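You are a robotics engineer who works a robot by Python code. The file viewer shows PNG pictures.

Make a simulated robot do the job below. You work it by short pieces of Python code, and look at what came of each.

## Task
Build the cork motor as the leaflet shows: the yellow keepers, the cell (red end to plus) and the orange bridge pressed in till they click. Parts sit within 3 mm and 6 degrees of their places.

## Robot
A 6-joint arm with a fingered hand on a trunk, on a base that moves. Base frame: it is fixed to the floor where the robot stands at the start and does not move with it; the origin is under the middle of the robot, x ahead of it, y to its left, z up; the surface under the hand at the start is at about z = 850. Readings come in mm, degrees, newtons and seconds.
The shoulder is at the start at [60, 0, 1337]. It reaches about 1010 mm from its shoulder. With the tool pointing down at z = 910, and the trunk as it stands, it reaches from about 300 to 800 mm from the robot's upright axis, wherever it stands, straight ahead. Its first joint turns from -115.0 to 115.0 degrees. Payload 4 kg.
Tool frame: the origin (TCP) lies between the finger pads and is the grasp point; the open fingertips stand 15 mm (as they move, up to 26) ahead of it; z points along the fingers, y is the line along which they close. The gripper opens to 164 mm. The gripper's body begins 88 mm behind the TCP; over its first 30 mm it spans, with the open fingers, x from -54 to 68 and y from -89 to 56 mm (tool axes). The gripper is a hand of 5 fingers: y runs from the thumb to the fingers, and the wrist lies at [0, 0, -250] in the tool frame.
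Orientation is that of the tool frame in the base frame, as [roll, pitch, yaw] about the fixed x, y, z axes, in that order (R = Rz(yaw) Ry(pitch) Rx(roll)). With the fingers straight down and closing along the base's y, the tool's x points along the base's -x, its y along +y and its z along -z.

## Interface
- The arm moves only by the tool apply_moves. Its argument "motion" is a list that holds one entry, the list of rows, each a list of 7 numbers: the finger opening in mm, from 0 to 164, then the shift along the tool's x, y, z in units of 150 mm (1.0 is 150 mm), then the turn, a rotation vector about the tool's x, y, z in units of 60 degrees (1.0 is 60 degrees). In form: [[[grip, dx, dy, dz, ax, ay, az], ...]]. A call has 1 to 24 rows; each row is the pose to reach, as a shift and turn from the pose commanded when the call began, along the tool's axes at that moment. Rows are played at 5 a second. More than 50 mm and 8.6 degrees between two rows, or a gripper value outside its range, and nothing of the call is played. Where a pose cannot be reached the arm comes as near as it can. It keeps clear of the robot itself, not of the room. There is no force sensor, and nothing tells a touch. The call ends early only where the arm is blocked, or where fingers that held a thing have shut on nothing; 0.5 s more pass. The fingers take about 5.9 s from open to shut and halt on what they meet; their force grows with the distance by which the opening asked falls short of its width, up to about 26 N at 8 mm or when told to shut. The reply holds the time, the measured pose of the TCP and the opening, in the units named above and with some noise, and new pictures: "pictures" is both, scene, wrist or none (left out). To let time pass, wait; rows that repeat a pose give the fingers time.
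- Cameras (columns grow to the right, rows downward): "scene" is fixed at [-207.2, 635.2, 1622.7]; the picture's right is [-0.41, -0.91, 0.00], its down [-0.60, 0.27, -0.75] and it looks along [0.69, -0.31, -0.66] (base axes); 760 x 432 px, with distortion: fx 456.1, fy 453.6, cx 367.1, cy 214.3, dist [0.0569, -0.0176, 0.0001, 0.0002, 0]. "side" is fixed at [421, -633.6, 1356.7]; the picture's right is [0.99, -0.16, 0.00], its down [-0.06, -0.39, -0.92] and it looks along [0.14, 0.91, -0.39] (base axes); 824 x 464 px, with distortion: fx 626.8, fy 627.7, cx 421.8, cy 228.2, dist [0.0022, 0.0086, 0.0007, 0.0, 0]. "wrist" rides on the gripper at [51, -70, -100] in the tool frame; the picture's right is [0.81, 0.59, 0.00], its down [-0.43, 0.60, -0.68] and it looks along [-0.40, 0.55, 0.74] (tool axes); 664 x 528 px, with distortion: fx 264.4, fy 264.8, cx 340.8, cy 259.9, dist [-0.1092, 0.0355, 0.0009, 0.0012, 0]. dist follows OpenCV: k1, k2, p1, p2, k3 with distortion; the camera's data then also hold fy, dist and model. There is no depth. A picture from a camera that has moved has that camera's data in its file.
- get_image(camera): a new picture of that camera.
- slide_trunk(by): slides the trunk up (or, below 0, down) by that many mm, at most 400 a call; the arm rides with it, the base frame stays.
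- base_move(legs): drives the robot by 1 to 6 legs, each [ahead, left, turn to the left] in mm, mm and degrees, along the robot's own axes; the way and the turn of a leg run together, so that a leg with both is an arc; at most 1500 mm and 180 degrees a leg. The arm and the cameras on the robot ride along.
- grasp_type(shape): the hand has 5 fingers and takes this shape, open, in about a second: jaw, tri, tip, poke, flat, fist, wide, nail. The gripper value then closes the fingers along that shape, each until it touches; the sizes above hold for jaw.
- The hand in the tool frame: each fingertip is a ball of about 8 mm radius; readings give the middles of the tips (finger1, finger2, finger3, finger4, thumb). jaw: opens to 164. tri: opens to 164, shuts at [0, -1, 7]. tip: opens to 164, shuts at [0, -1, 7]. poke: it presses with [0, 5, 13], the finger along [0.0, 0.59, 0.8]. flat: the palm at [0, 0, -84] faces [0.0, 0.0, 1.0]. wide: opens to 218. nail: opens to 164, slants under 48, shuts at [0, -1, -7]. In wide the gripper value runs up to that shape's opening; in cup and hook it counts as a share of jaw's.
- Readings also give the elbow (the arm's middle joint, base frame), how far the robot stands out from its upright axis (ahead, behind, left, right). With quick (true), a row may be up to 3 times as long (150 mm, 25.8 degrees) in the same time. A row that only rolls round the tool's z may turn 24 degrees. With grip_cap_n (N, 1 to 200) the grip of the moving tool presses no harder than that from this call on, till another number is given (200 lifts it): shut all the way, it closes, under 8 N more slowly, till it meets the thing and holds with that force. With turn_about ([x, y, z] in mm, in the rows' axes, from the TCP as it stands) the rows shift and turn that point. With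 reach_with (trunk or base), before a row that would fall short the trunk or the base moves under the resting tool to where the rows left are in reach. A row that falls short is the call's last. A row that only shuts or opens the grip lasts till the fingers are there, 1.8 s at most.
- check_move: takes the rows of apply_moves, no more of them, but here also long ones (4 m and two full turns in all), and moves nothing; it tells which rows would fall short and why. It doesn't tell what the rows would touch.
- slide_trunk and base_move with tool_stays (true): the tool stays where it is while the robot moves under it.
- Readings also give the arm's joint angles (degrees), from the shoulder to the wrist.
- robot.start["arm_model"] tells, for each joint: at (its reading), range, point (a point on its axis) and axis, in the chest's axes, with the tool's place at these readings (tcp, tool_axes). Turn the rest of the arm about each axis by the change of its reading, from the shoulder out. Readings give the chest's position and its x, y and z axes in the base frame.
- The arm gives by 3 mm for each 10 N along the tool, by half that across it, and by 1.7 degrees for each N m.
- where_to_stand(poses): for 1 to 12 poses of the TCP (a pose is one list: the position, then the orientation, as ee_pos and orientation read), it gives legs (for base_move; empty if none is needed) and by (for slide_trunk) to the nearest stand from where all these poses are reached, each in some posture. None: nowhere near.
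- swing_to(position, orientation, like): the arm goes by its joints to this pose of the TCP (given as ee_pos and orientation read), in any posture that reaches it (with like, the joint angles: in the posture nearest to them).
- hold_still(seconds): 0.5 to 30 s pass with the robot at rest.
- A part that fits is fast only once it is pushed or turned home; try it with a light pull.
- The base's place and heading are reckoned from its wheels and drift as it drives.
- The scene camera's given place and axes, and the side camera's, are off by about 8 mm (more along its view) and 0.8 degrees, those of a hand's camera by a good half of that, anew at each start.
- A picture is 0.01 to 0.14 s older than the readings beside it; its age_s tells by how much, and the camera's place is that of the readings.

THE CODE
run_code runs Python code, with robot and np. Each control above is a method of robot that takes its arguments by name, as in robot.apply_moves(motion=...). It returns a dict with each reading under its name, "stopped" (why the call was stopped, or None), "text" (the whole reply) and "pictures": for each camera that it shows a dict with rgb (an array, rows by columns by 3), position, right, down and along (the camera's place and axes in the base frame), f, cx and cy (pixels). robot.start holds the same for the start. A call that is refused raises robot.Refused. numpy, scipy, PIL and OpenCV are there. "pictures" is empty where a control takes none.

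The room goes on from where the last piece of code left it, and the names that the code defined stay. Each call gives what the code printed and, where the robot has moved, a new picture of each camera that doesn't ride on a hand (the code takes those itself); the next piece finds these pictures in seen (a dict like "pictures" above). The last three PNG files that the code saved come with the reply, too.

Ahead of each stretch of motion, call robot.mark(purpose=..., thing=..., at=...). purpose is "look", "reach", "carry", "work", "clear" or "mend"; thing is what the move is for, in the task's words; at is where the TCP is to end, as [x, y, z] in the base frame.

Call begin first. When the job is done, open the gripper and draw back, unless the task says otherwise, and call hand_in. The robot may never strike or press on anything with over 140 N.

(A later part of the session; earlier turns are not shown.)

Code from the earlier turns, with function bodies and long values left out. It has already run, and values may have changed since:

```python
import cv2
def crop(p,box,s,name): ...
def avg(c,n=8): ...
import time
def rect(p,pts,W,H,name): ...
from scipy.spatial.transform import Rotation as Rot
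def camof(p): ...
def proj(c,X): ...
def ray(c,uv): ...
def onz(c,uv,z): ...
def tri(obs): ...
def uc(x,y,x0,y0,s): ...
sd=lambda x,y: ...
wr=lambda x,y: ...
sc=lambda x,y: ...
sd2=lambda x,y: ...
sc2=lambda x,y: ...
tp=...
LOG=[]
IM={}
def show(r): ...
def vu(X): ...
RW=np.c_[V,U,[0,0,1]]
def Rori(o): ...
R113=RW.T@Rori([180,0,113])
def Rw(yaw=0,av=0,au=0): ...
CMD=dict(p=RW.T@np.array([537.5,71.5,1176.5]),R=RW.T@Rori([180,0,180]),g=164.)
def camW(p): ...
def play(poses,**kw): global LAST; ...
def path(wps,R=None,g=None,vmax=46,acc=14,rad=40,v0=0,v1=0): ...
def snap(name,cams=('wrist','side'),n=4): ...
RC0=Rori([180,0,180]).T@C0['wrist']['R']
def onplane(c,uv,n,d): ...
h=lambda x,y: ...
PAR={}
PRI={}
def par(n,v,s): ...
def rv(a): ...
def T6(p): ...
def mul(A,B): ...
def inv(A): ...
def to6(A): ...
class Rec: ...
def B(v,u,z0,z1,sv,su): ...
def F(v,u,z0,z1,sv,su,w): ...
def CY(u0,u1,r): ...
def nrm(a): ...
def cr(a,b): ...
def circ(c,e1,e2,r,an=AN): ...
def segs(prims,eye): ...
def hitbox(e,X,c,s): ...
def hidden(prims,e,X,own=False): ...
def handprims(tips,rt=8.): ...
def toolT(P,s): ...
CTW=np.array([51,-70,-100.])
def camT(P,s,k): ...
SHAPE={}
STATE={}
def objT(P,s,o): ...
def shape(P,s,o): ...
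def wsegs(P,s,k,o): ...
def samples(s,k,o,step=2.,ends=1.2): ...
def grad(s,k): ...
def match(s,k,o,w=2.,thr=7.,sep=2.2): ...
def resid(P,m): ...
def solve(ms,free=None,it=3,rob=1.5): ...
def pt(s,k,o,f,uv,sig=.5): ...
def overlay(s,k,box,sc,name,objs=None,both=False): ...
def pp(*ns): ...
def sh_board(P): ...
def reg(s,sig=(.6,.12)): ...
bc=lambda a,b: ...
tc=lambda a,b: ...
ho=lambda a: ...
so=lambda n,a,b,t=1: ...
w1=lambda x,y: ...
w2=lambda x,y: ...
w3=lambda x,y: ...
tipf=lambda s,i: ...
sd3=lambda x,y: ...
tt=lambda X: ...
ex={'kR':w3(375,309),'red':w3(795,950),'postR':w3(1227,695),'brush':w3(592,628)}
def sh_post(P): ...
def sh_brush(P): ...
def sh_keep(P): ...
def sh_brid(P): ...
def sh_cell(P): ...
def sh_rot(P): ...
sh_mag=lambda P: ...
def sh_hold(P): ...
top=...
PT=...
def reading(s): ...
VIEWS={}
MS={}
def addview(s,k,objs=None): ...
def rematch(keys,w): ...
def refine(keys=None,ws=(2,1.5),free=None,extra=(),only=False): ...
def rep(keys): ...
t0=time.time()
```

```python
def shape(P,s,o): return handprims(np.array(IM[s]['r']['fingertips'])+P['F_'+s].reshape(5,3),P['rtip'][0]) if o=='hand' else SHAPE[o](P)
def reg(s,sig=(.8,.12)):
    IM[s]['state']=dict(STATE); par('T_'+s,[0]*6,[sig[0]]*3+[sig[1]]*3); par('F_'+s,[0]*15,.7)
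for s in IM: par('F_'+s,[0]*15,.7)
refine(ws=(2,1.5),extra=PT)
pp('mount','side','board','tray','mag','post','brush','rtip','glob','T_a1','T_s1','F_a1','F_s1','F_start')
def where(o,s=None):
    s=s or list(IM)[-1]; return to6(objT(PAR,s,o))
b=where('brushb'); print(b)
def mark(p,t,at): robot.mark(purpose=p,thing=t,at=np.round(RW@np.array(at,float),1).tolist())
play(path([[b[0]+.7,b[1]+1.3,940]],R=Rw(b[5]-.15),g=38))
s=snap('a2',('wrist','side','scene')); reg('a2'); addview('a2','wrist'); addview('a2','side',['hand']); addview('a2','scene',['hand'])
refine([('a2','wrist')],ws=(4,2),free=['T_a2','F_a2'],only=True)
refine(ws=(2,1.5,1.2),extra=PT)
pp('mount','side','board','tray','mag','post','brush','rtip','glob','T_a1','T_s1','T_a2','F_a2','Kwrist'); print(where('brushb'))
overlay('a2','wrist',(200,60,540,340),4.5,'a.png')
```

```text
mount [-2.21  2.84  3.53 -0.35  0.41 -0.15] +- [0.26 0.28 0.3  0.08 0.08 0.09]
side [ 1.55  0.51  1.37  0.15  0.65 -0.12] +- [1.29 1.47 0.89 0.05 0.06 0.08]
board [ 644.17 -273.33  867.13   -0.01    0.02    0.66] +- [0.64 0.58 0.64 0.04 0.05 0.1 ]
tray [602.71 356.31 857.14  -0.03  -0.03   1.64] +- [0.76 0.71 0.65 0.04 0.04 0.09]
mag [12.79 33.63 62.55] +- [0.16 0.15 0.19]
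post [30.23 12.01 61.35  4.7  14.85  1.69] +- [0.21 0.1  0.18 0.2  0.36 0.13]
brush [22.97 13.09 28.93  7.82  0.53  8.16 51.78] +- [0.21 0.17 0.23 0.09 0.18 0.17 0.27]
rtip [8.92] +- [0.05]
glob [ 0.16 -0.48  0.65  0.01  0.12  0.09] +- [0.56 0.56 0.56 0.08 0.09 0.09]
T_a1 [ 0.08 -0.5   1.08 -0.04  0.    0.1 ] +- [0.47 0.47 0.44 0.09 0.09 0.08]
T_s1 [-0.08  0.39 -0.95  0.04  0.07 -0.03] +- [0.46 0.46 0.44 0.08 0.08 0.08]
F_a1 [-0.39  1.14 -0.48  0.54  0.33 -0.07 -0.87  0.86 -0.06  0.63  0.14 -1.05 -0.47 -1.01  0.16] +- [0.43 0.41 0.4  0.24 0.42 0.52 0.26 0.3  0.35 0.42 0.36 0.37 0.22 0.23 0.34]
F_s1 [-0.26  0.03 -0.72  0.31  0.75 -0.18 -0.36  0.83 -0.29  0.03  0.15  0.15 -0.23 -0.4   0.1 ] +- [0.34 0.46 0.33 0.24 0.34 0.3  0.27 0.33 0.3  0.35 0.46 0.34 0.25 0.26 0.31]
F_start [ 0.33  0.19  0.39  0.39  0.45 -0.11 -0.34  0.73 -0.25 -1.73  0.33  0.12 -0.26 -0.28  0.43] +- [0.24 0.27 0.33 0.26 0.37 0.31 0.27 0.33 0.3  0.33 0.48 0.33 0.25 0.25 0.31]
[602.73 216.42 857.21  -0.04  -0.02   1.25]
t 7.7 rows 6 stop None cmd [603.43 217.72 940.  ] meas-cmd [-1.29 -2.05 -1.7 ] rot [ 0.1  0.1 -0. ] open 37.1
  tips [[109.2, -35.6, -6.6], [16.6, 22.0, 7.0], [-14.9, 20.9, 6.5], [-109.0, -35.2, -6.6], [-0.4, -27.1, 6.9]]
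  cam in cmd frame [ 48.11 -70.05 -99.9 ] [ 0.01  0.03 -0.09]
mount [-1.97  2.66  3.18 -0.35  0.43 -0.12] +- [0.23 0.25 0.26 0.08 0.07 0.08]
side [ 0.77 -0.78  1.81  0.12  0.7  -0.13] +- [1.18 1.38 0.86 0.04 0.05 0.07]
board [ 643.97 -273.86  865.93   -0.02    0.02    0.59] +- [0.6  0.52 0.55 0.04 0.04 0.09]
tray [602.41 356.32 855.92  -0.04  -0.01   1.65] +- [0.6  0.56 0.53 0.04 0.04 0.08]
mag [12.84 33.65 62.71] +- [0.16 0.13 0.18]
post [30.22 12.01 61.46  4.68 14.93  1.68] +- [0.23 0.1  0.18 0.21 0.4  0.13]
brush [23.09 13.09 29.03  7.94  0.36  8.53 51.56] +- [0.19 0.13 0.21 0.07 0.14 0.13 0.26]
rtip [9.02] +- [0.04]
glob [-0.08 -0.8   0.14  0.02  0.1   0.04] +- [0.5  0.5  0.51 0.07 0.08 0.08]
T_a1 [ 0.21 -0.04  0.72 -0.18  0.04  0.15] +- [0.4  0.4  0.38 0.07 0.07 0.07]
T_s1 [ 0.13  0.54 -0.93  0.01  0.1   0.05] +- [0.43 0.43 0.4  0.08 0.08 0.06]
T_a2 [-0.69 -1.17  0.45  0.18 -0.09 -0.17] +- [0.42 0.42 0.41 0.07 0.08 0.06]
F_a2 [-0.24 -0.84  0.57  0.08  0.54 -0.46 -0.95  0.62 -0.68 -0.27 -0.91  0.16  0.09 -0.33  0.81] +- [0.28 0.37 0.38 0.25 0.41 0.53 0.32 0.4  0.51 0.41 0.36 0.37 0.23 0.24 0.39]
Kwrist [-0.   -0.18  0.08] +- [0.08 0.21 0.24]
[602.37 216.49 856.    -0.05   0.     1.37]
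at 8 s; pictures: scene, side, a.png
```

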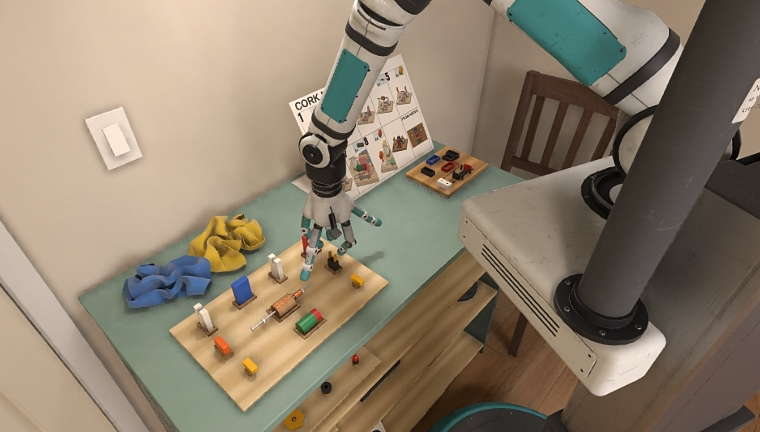

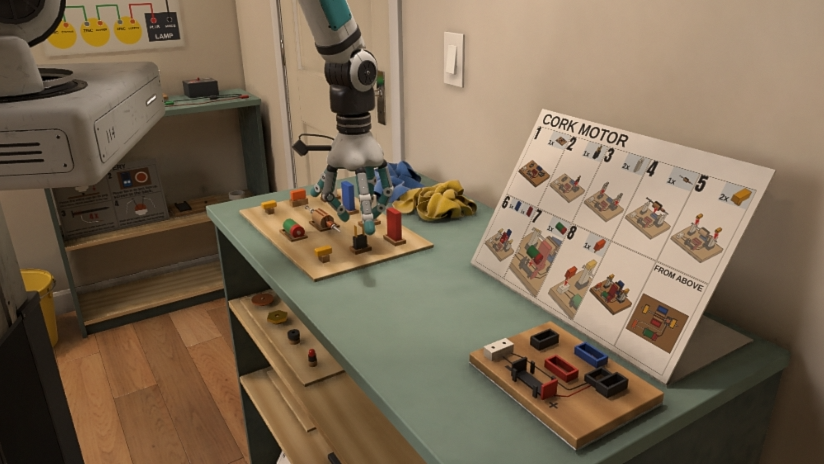

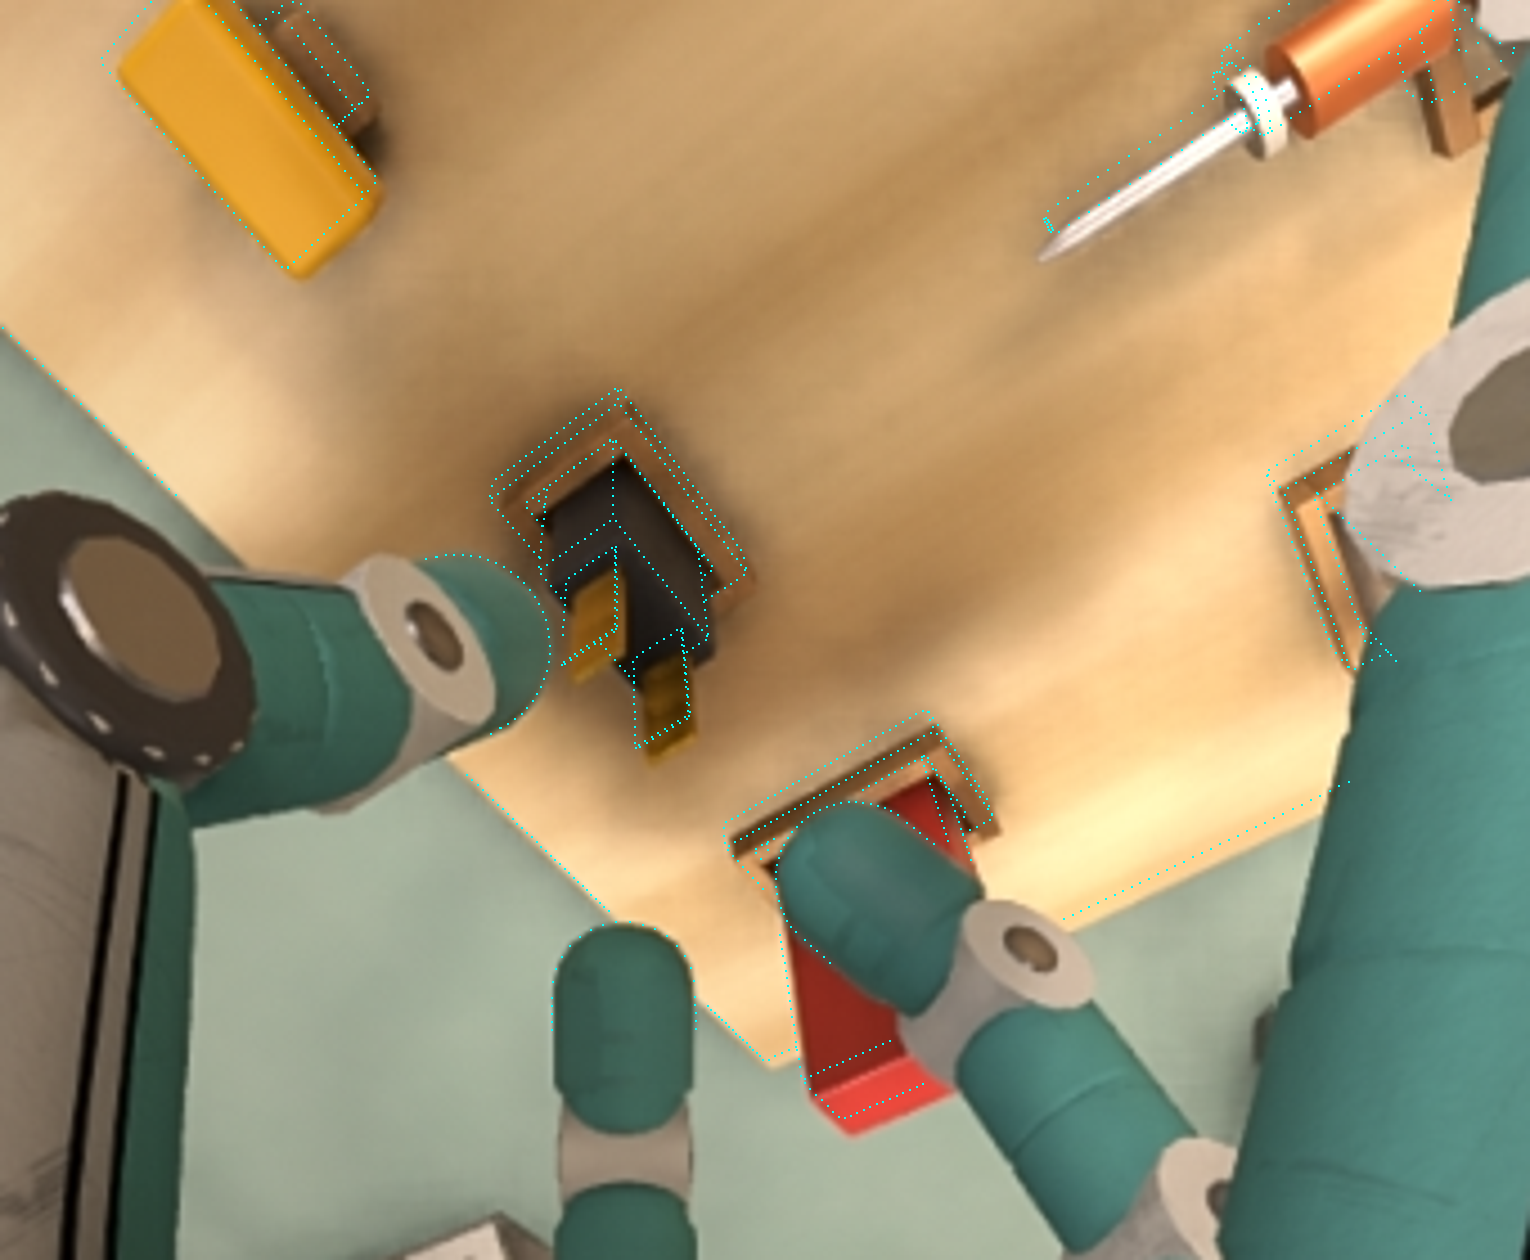

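```python
def coarse(s,ks,objs,rng=(4,4,4),st=.5):
    g=np.stack(np.meshgrid(*[np.arange(-r,r+.01,st) for r in rng],indexing='ij'),-1).reshape(-1,3); S=np.zeros(len(g))
    for k in ks:
        im=cv2.GaussianBlur(IM[s][k]['rgbf'],(0,0),.7); gx=cv2.Sobel(im,cv2.CV_64F,1,0)/8; gy=cv2.Sobel(im,cv2.CV_64F,0,1)/8
        for o in objs:
            I,Fr,uv,n=samples(s,k,o)
            if not len(I): continue
            c,a,b=wsegs(PAR,s,k,o); X=a[I]+(b[I]-a[I])*Fr[:,None]
            Q=proj(c,(X[None]+g[:,None]).reshape(-1,3)).reshape(len(g),-1,2).astype(np.float32)
            G=cv2.remap(gx,Q[...,0],Q[...,1],cv2.INTER_LINEAR)*n[None,:,0,None]+cv2.remap(gy,Q[...,0],Q[...,1],cv2.INTER_LINEAR)*n[None,:,1,None]
            S+=np.sqrt(np.linalg.norm(G,axis=2)).sum(1)
    return g[S.argmax()]
def static(s): return [o for o,(f,n) in IM[s]['state'].items() if f!='tool']
def locate(s,objs=None):
    objs=objs or static(s); d=coarse(s,['wrist'],objs); PAR['T_'+s][:3]-=d
    addview(s,'wrist',objs+['hand']); refine([(s,'wrist')],ws=(2.5,1.8,1.3),free=['T_'+s,'F_'+s],only=True); print('coarse',d,'T',PAR['T_'+s]+PAR['glob'])
locate('a2')
refine(ws=(2,1.5,1.2),extra=PT)
pp('mount','side','board','tray','mag','post','brush','keep','rot','rtip','glob','T_a1','T_s1','T_a2','F_a2','Kwrist'); print(where('brushb'))
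overlay('a2','wrist',(200,60,540,340),4.5,'a.png')
```

```text
coarse [2.  0.5 2. ] T [-2.36 -2.04 -1.53 -0.06  0.25 -0.07]
mount [-1.88  2.45  3.59 -0.38  0.36 -0.16] +- [0.22 0.25 0.26 0.08 0.07 0.08]
side [ 0.83  0.36  0.6   0.15  0.58 -0.16] +- [1.17 1.37 0.85 0.04 0.05 0.07]
board [ 644.57 -273.53  866.69   -0.01    0.01    0.63] +- [0.6  0.52 0.55 0.04 0.04 0.08]
tray [603.5  356.44 856.71  -0.02  -0.04   1.61] +- [0.6  0.56 0.53 0.04 0.04 0.08]
mag [12.89 33.46 62.84] +- [0.14 0.12 0.16]
post [30.19 12.   61.51  4.69 14.9   1.68] +- [0.22 0.1  0.18 0.21 0.39 0.13]
brush [22.7  13.14 29.35  8.02  0.78  8.28 50.87] +- [0.13 0.11 0.18 0.07 0.15 0.11 0.24]
keep [29.18 13.63  9.82  3.5  12.    9.  ] +- [0.1  0.1  0.23 1.   2.   2.  ]
rot [ 14.87  42.16   1.23   5.82 -30.9  -50.42   4.86  51.31   3.07 -83.    81.  ] +- [0.04 0.13 0.06 0.04 0.08 0.09 0.04 0.26 0.52 2.   2.  ]
rtip [9.] +- [0.04]
glob [ 0.02 -0.84  0.27  0.02  0.12  0.05] +- [0.5  0.5  0.51 0.07 0.08 0.08]
T_a1 [ 0.7  -0.09  1.3  -0.03 -0.06  0.13] +- [0.4  0.4  0.38 0.07 0.07 0.07]
T_s1 [ 0.08  0.6  -0.72  0.03  0.07 -0.02] +- [0.43 0.43 0.4  0.08 0.08 0.06]
T_a2 [-1.45 -1.23 -0.92  0.01  0.06 -0.07] +- [0.42 0.42 0.4  0.07 0.07 0.06]
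F_a2 [-0.56  0.53 -0.79  0.09  0.42 -0.35 -1.15  0.81 -0.21 -0.19  0.02 -0.99  0.34 -0.45  0.44] +- [0.28 0.37 0.38 0.25 0.41 0.52 0.3  0.37 0.46 0.41 0.36 0.37 0.22 0.23 0.35]
Kwrist [ 0.04 -0.18 -0.18] +- [0.08 0.21 0.23]
[603.42 216.44 856.76  -0.04  -0.03   1.45]
at 8 s; pictures: a.png
```

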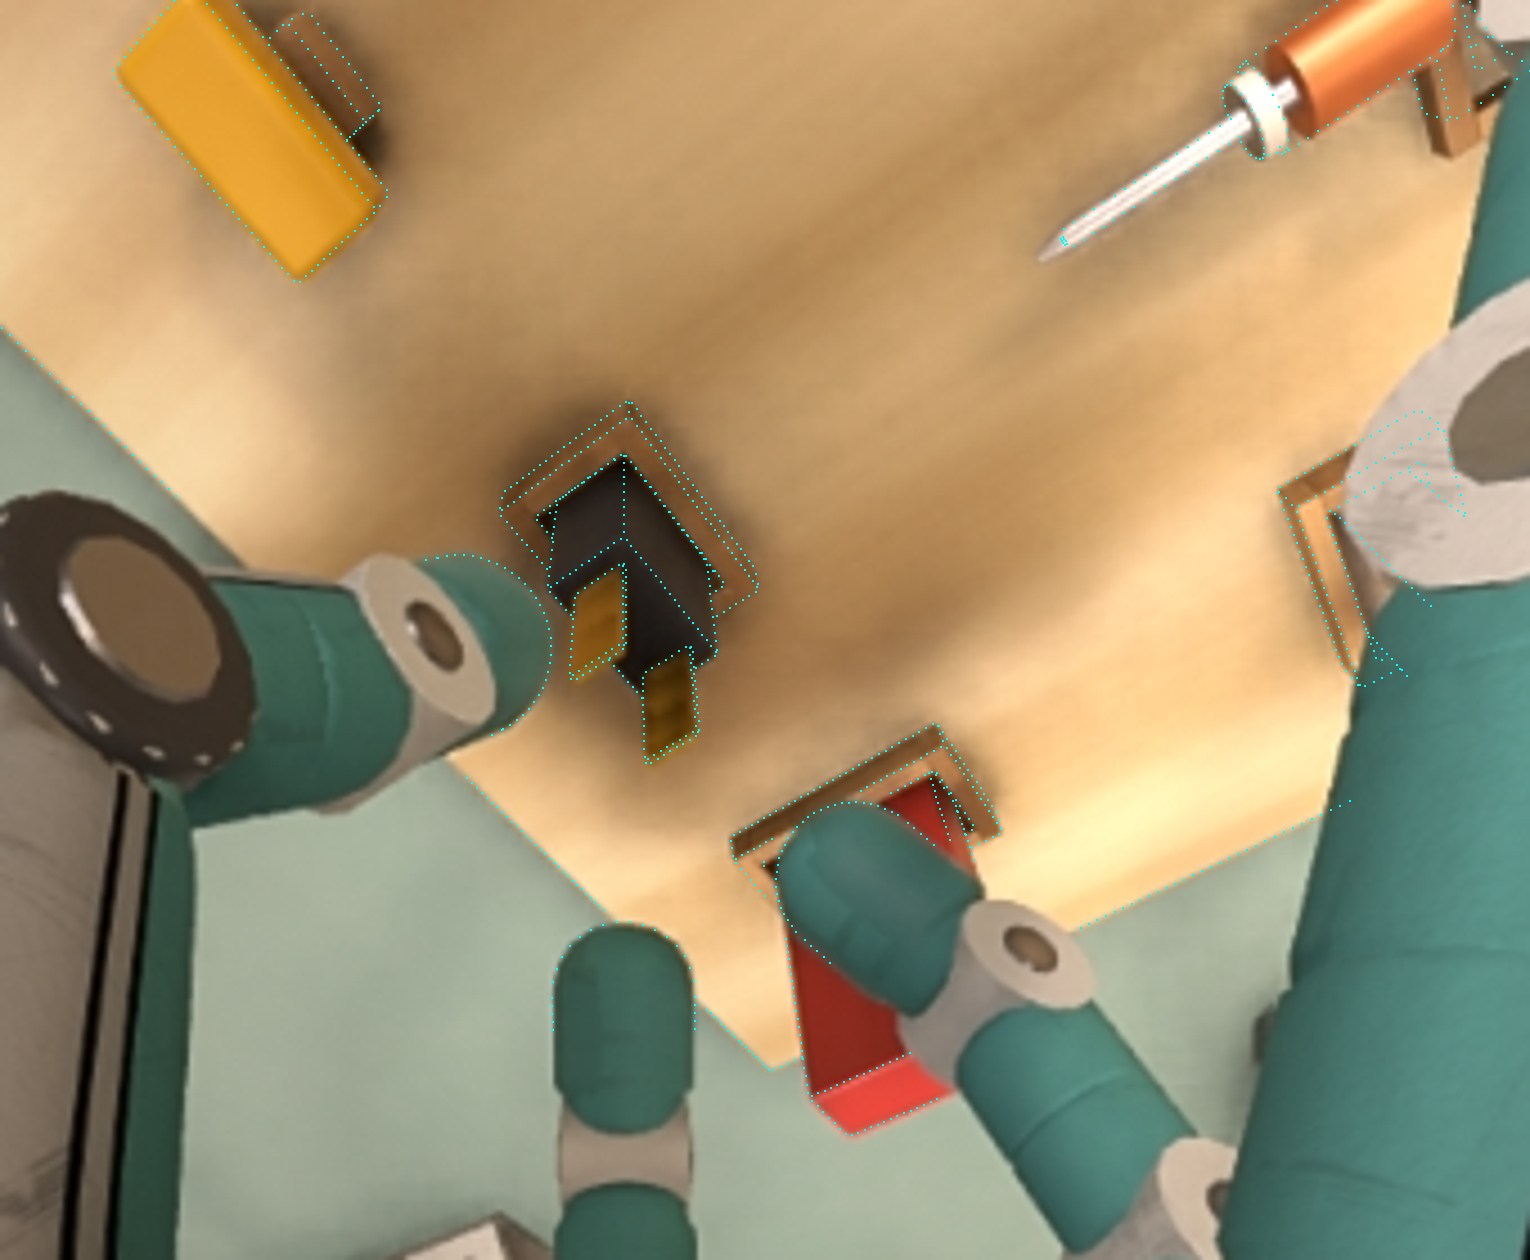

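```python
def cur(): return list(IM)[-1]
def err(s=None): s=s or cur(); return PAR['T_'+s]+PAR['glob']
def reg(s,sig=(1.2,.15)):
    IM[s]['state']=dict(STATE); par('T_'+s,[0]*6,[sig[0]]*3+[sig[1]]*3); par('F_'+s,[0]*15,.7)
for s in ['s1','a1','a2']: PRI['T_'+s][1][:]=[1.2]*3+[.15]*3
def look(s,cams=('wrist','side'),objs=None):
    snap(s,cams); reg(s); locate(s,objs)
def intool(o,s=None):
    s=s or cur(); R,t=toolT(PAR,s); return to6(mul(inv((R@R113.T,t)),objT(PAR,s,o)))
b=where('brushb'); tgt=b[:3]+[.9,0,31.3]
mark('reach','brush block',tgt)
play(path([tgt-err()[:3]],R=Rw(b[5]),acc=10))
look('a3'); print(intool('brushb'))
overlay('a3','wrist',(250,140,450,340),4,'a.png',both=True)
```

```text
t 9.3 rows 5 stop None cmd [605.75 218.5  888.71] meas-cmd [-0.2  -0.69  0.09] rot [-0.01  0.3   0.15] open 37.1
  tips [[109.2, -35.6, -6.6], [16.6, 22.0, 7.0], [-14.9, 20.9, 6.5], [-109.2, -36.2, -6.4], [-0.4, -27.1, 6.9]]
  cam in cmd frame [ 49.75 -71.76 -99.69] [ 0.04 -0.01 -0.24]
coarse [ 1.5 -1.5  0.5] T [-1.41  0.46 -0.19  0.02  0.35  0.13]
[ -0.8   -2.51 -31.76  -0.06  -0.38  -0.13]
at 9 s; pictures: scene, side, a.png
```

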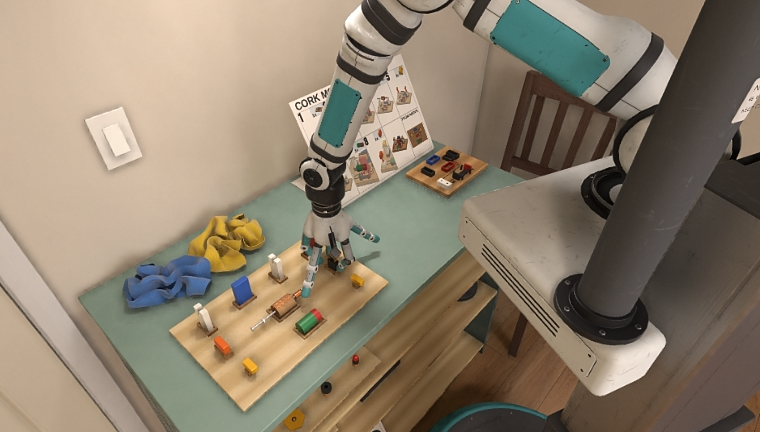

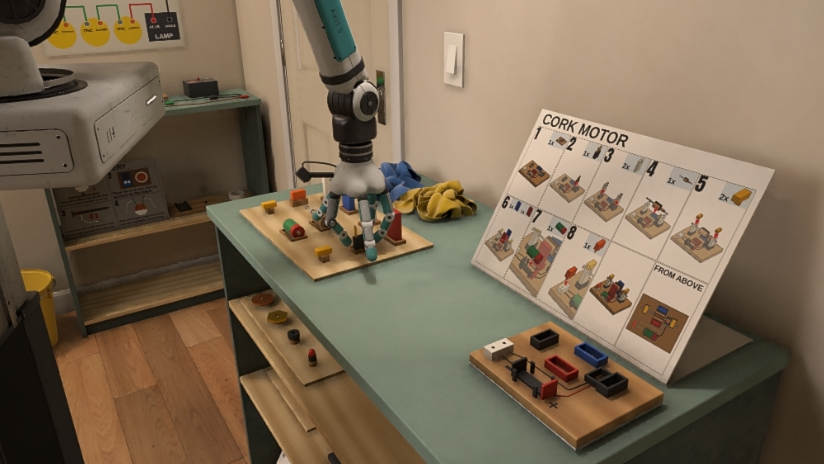

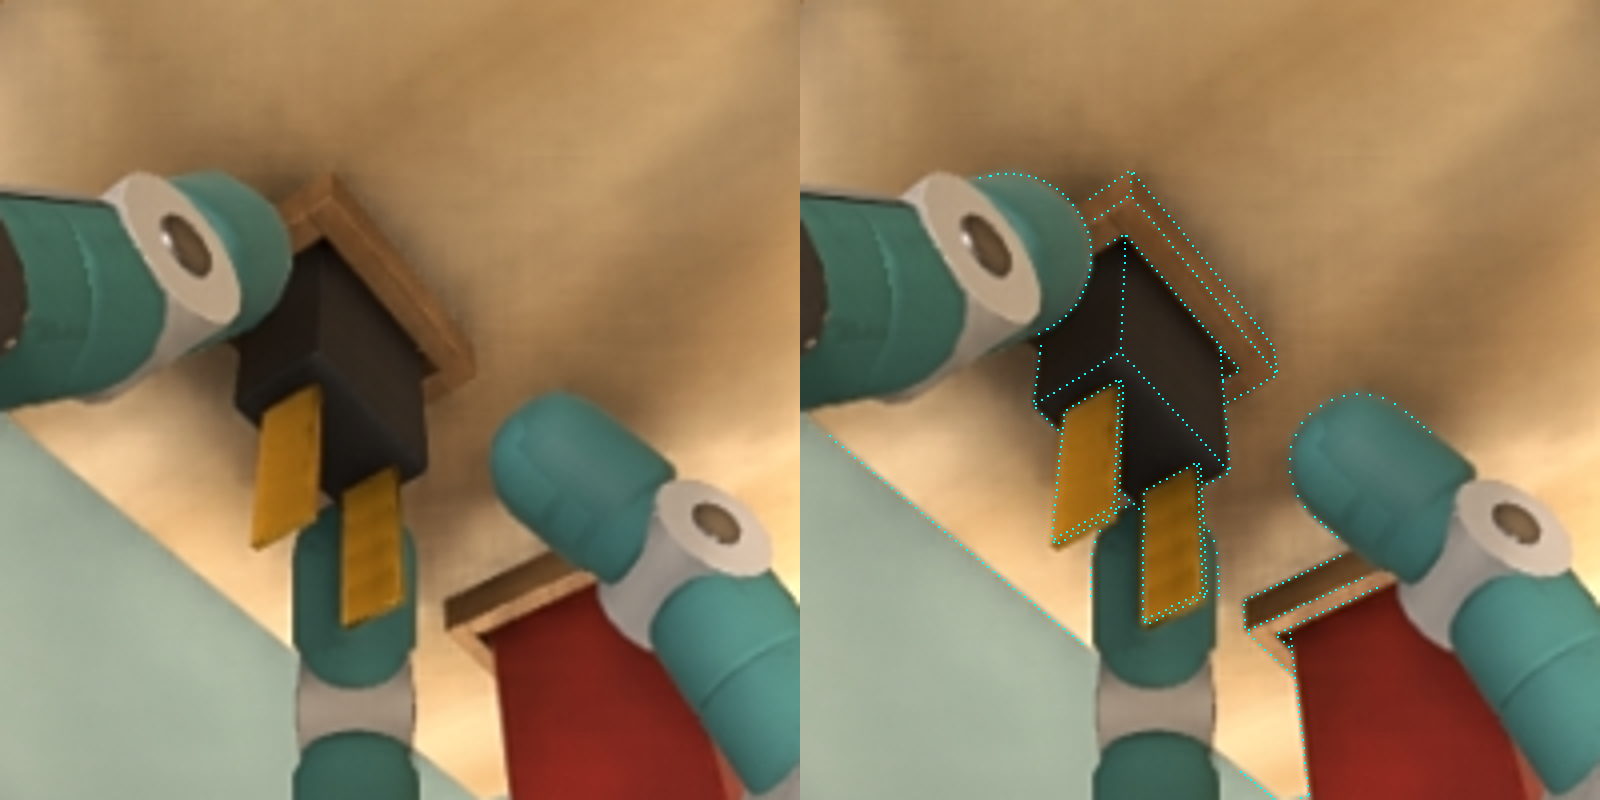

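```python
refine([('a3','wrist')],ws=(1.5,1.2),extra=PT); pp('brush','mount'); e=intool('brushb'); print(e,err())
play(path([CMD['p']+[e[0]+.9,e[1],e[2]+31.3]],g=33))
look('a4'); print(intool('brushb'))
for l in LOG: print(l['r']['joint angles'],l['r']['chest position'],l['r']['elbow'],l['r']['chest axes'][2],l['r']['trunk travel left (down, up)'])
```

```text
brush [22.66 13.03 29.36  7.99  0.61  8.44 51.42] +- [0.11 0.09 0.15 0.05 0.12 0.08 0.16]
mount [-1.82  2.55  3.74 -0.36  0.36 -0.15] +- [0.21 0.23 0.24 0.07 0.06 0.08]
[ -0.91  -2.51 -31.84  -0.06  -0.32   0.27] [-1.25 -0.06 -0.07  0.01  0.27  0.11]
t 10.0 rows 1 stop None cmd [605.73 215.99 888.18] meas-cmd [-2.2  -1.13  0.92] rot [-0.01  0.3   0.15] open 35.5
  tips [[109.2, -35.6, -6.6], [13.6, 18.9, 4.5], [-13.5, 19.4, 4.9], [-111.8, -37.2, -10.8], [0.6, -22.5, 5.6]]
  cam in cmd frame [  48.91  -71.34 -101.62] [ 0.13  0.03 -0.19]
coarse [ 3.   0.  -0.5] T [-2.79 -0.97  0.21  0.02  0.28  0.13]
[  0.73   0.86 -31.57  -0.06  -0.32   0.25]
[-38.8, 31.8, 0.0, 114.1, 0.0, 33.9, 15.7] [32.1, 107.5, 1336.8] [262.0, 243.0, 1616.9] [0.0011, 0.002, 1.0] [-865.0, 125.0]
[-40.6, 48.9, 0.0, 105.7, 0.4, 25.3, 16.2] [32.4, 108.0, 1336.8] [307.6, 294.7, 1539.8] [0.0013, 0.0023, 1.0] [-865.0, 125.0]
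[-40.9, 56.4, 0.0, 101.4, 0.4, 22.2, 15.9] [32.5, 108.0, 1336.8] [330.0, 310.0, 1501.6] [0.0014, 0.0024, 1.0] [-865.0, 125.0]
[-40.5, 56.2, 0.0, 101.9, 0.5, 21.9, 15.6] [32.5, 107.9, 1336.8] [331.7, 309.6, 1501.6] [0.0014, 0.0023, 1.0] [-865.0, 125.0]
at 10 s; pictures: scene, side
```

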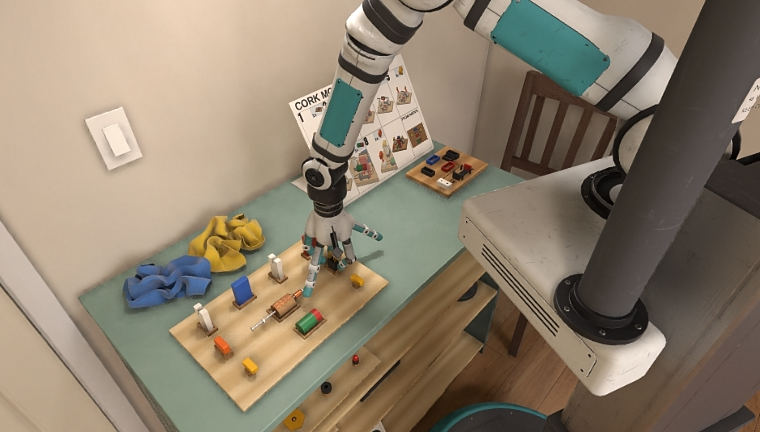

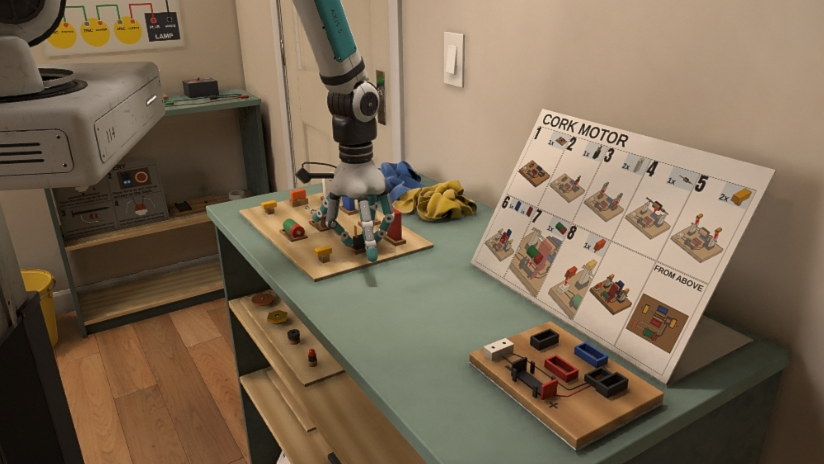

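```python
play([(CMD['p'],CMD['R'],0)],grip_cap_n=12)
look('a5',objs=['tray','hold','kR','red','rotor'])
print(intool('brushb'))
overlay('a5','wrist',(250,140,450,340),4,'a.png',both=True)
```

```text
t 11.5 rows 1 stop None cmd [605.73 215.99 888.18] meas-cmd [-2.03 -0.99  0.92] rot [-0.01  0.3   0.15] open 22.2
  tips [[102.7, -32.7, -2.3], [11.4, 15.6, 6.0], [-10.9, 14.2, 5.7], [-100.3, -33.1, -0.7], [-0.1, -18.1, 6.0]]
  cam in cmd frame [  49.05  -71.16 -101.62] [ 0.13  0.01 -0.19]
coarse [2.5 0.  0. ] T [-2.66 -0.92  0.17  0.06  0.25  0.14]
[  0.58   0.79 -31.53  -0.1   -0.29   0.24]
at 12 s; pictures: scene, side, a.png
```

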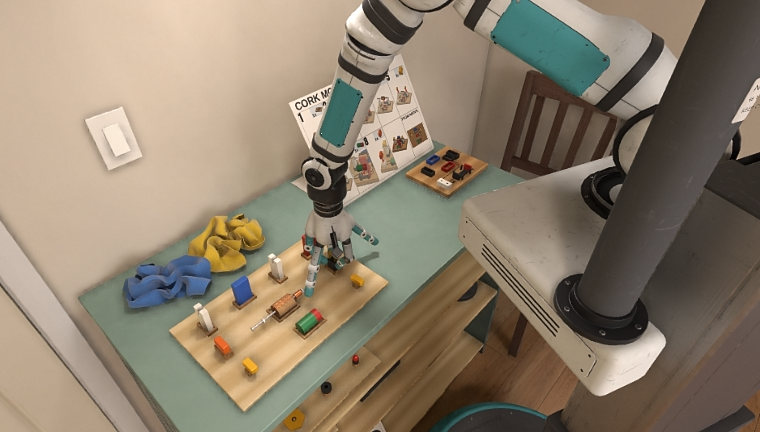

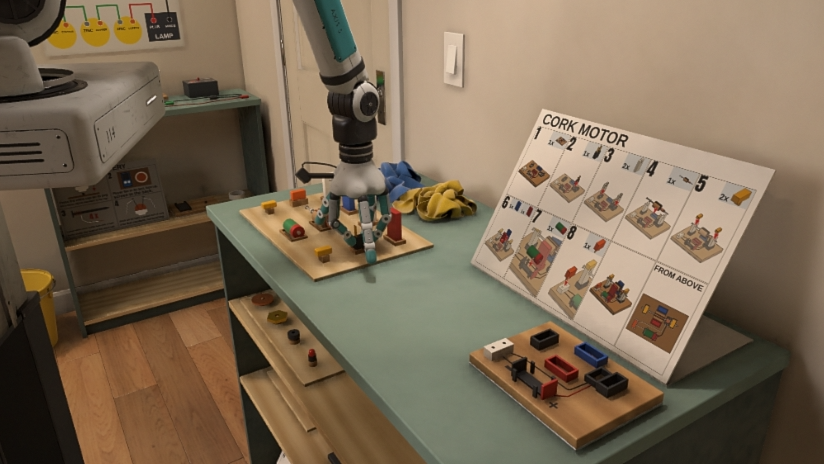

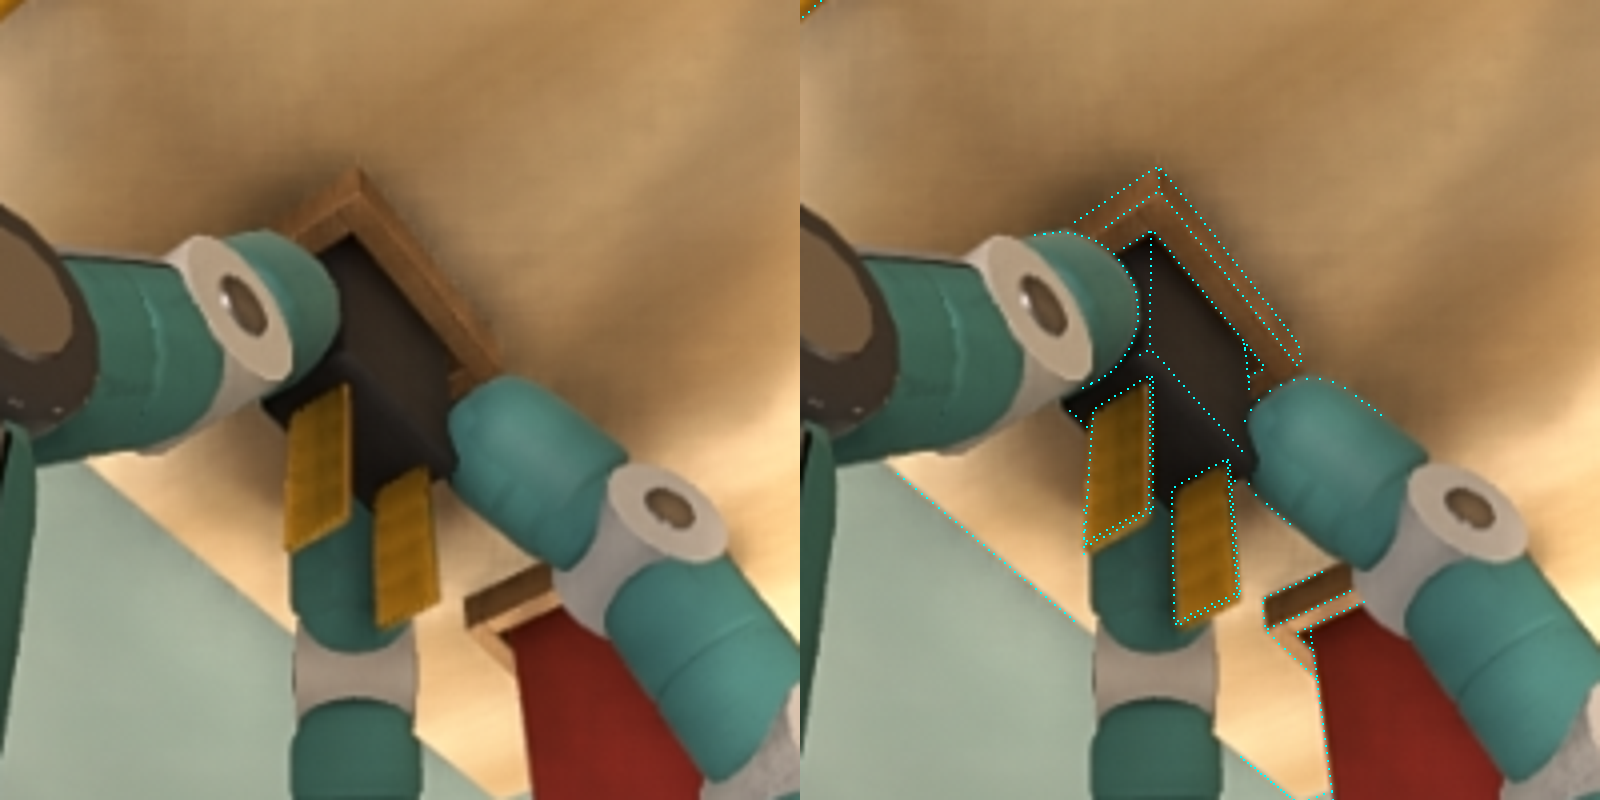

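```python
def hold(o,name,s=None,sig=(1.5,1.5,.5,3,3,4),p=None):
    s=s or cur(); p=intool(o,s) if p is None else p; par(name,p,sig); STATE[o]=('tool',name); IM[s]['state'][o]=STATE[o]
def fitheld(o,s=None,cams=('wrist',),rng=(2.5,2.5,.5)):
    s=s or cur(); n=IM[s]['state'][o][1]
    if rng: PAR[n][:3]+=coarse(s,cams,[o],rng,.25)
    for k in cams: VIEWS[(s,k)]=list(set(VIEWS.get((s,k),[])+[o]))
    refine([(s,k) for k in cams],ws=(3,2,1.5,1.2),free=[n,'T_'+s,'F_'+s],only=True); pp(n)
hold('brushb','brush_h0'); fitheld('brushb')
def onboard(v,u,z): R,t=T6(PAR[STATE['board'][1]]); return R@np.array([v,u,z],float)+t
q=PAR['sB']; seat=onboard(q[0],q[1],0); tgt=seat-PAR['brush_h0'][:3]; print(seat,tgt)
mark('carry','brush block',tgt)
play(path([[*CMD['p'][:2],965],[*(tgt[:2]+[1,1]),965],tgt+[1,1,19]],R=Rw(PAR['board'][5]-PAR['brush_h0'][5]),rad=35))
par('brush_h1',PAR['brush_h0'],[1,1,.7,2,2,2]); STATE['brushb']=('tool','brush_h1')
look('b1',objs=['board']); fitheld('brushb',cams=('wrist','side'))
overlay('b1','wrist',(200,60,540,340),4.5,'a.png'); overlay('b1','side',(520,290,680,420),9,'b.png')
```

```text
brush_h0 [  1.58  -0.18 -31.89  -0.67  -0.96   3.87] +- [0.34 0.21 0.34 0.25 0.38 0.37]
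[ 670.74 -311.75  866.97] [ 669.16 -311.57  898.86]
t 16.0 rows 17 stop None cmd [ 670.16 -310.57  917.86] meas-cmd [-1.39 -0.9   1.64] rot [-0.1   0.01 -0.04] open 21.6
  tips [[88.8, -29.4, 5.6], [11.4, 15.6, 6.0], [-10.4, 14.9, 5.7], [-99.6, -33.4, 0.5], [0.5, -16.4, 6.1]]
  cam in cmd frame [  48.94  -70.86 -100.24] [-0.12 -0.15 -0.04]
coarse [ 1.5 -1.  -0.5] T [-1.95  0.44  0.77 -0.09  0.08 -0.15]
brush_h1 [  0.25   0.95 -30.74   0.24   0.2    2.91] +- [0.11 0.08 0.1  0.12 0.19 0.27]
at 16 s; pictures: scene, side, a.png, b.png
```

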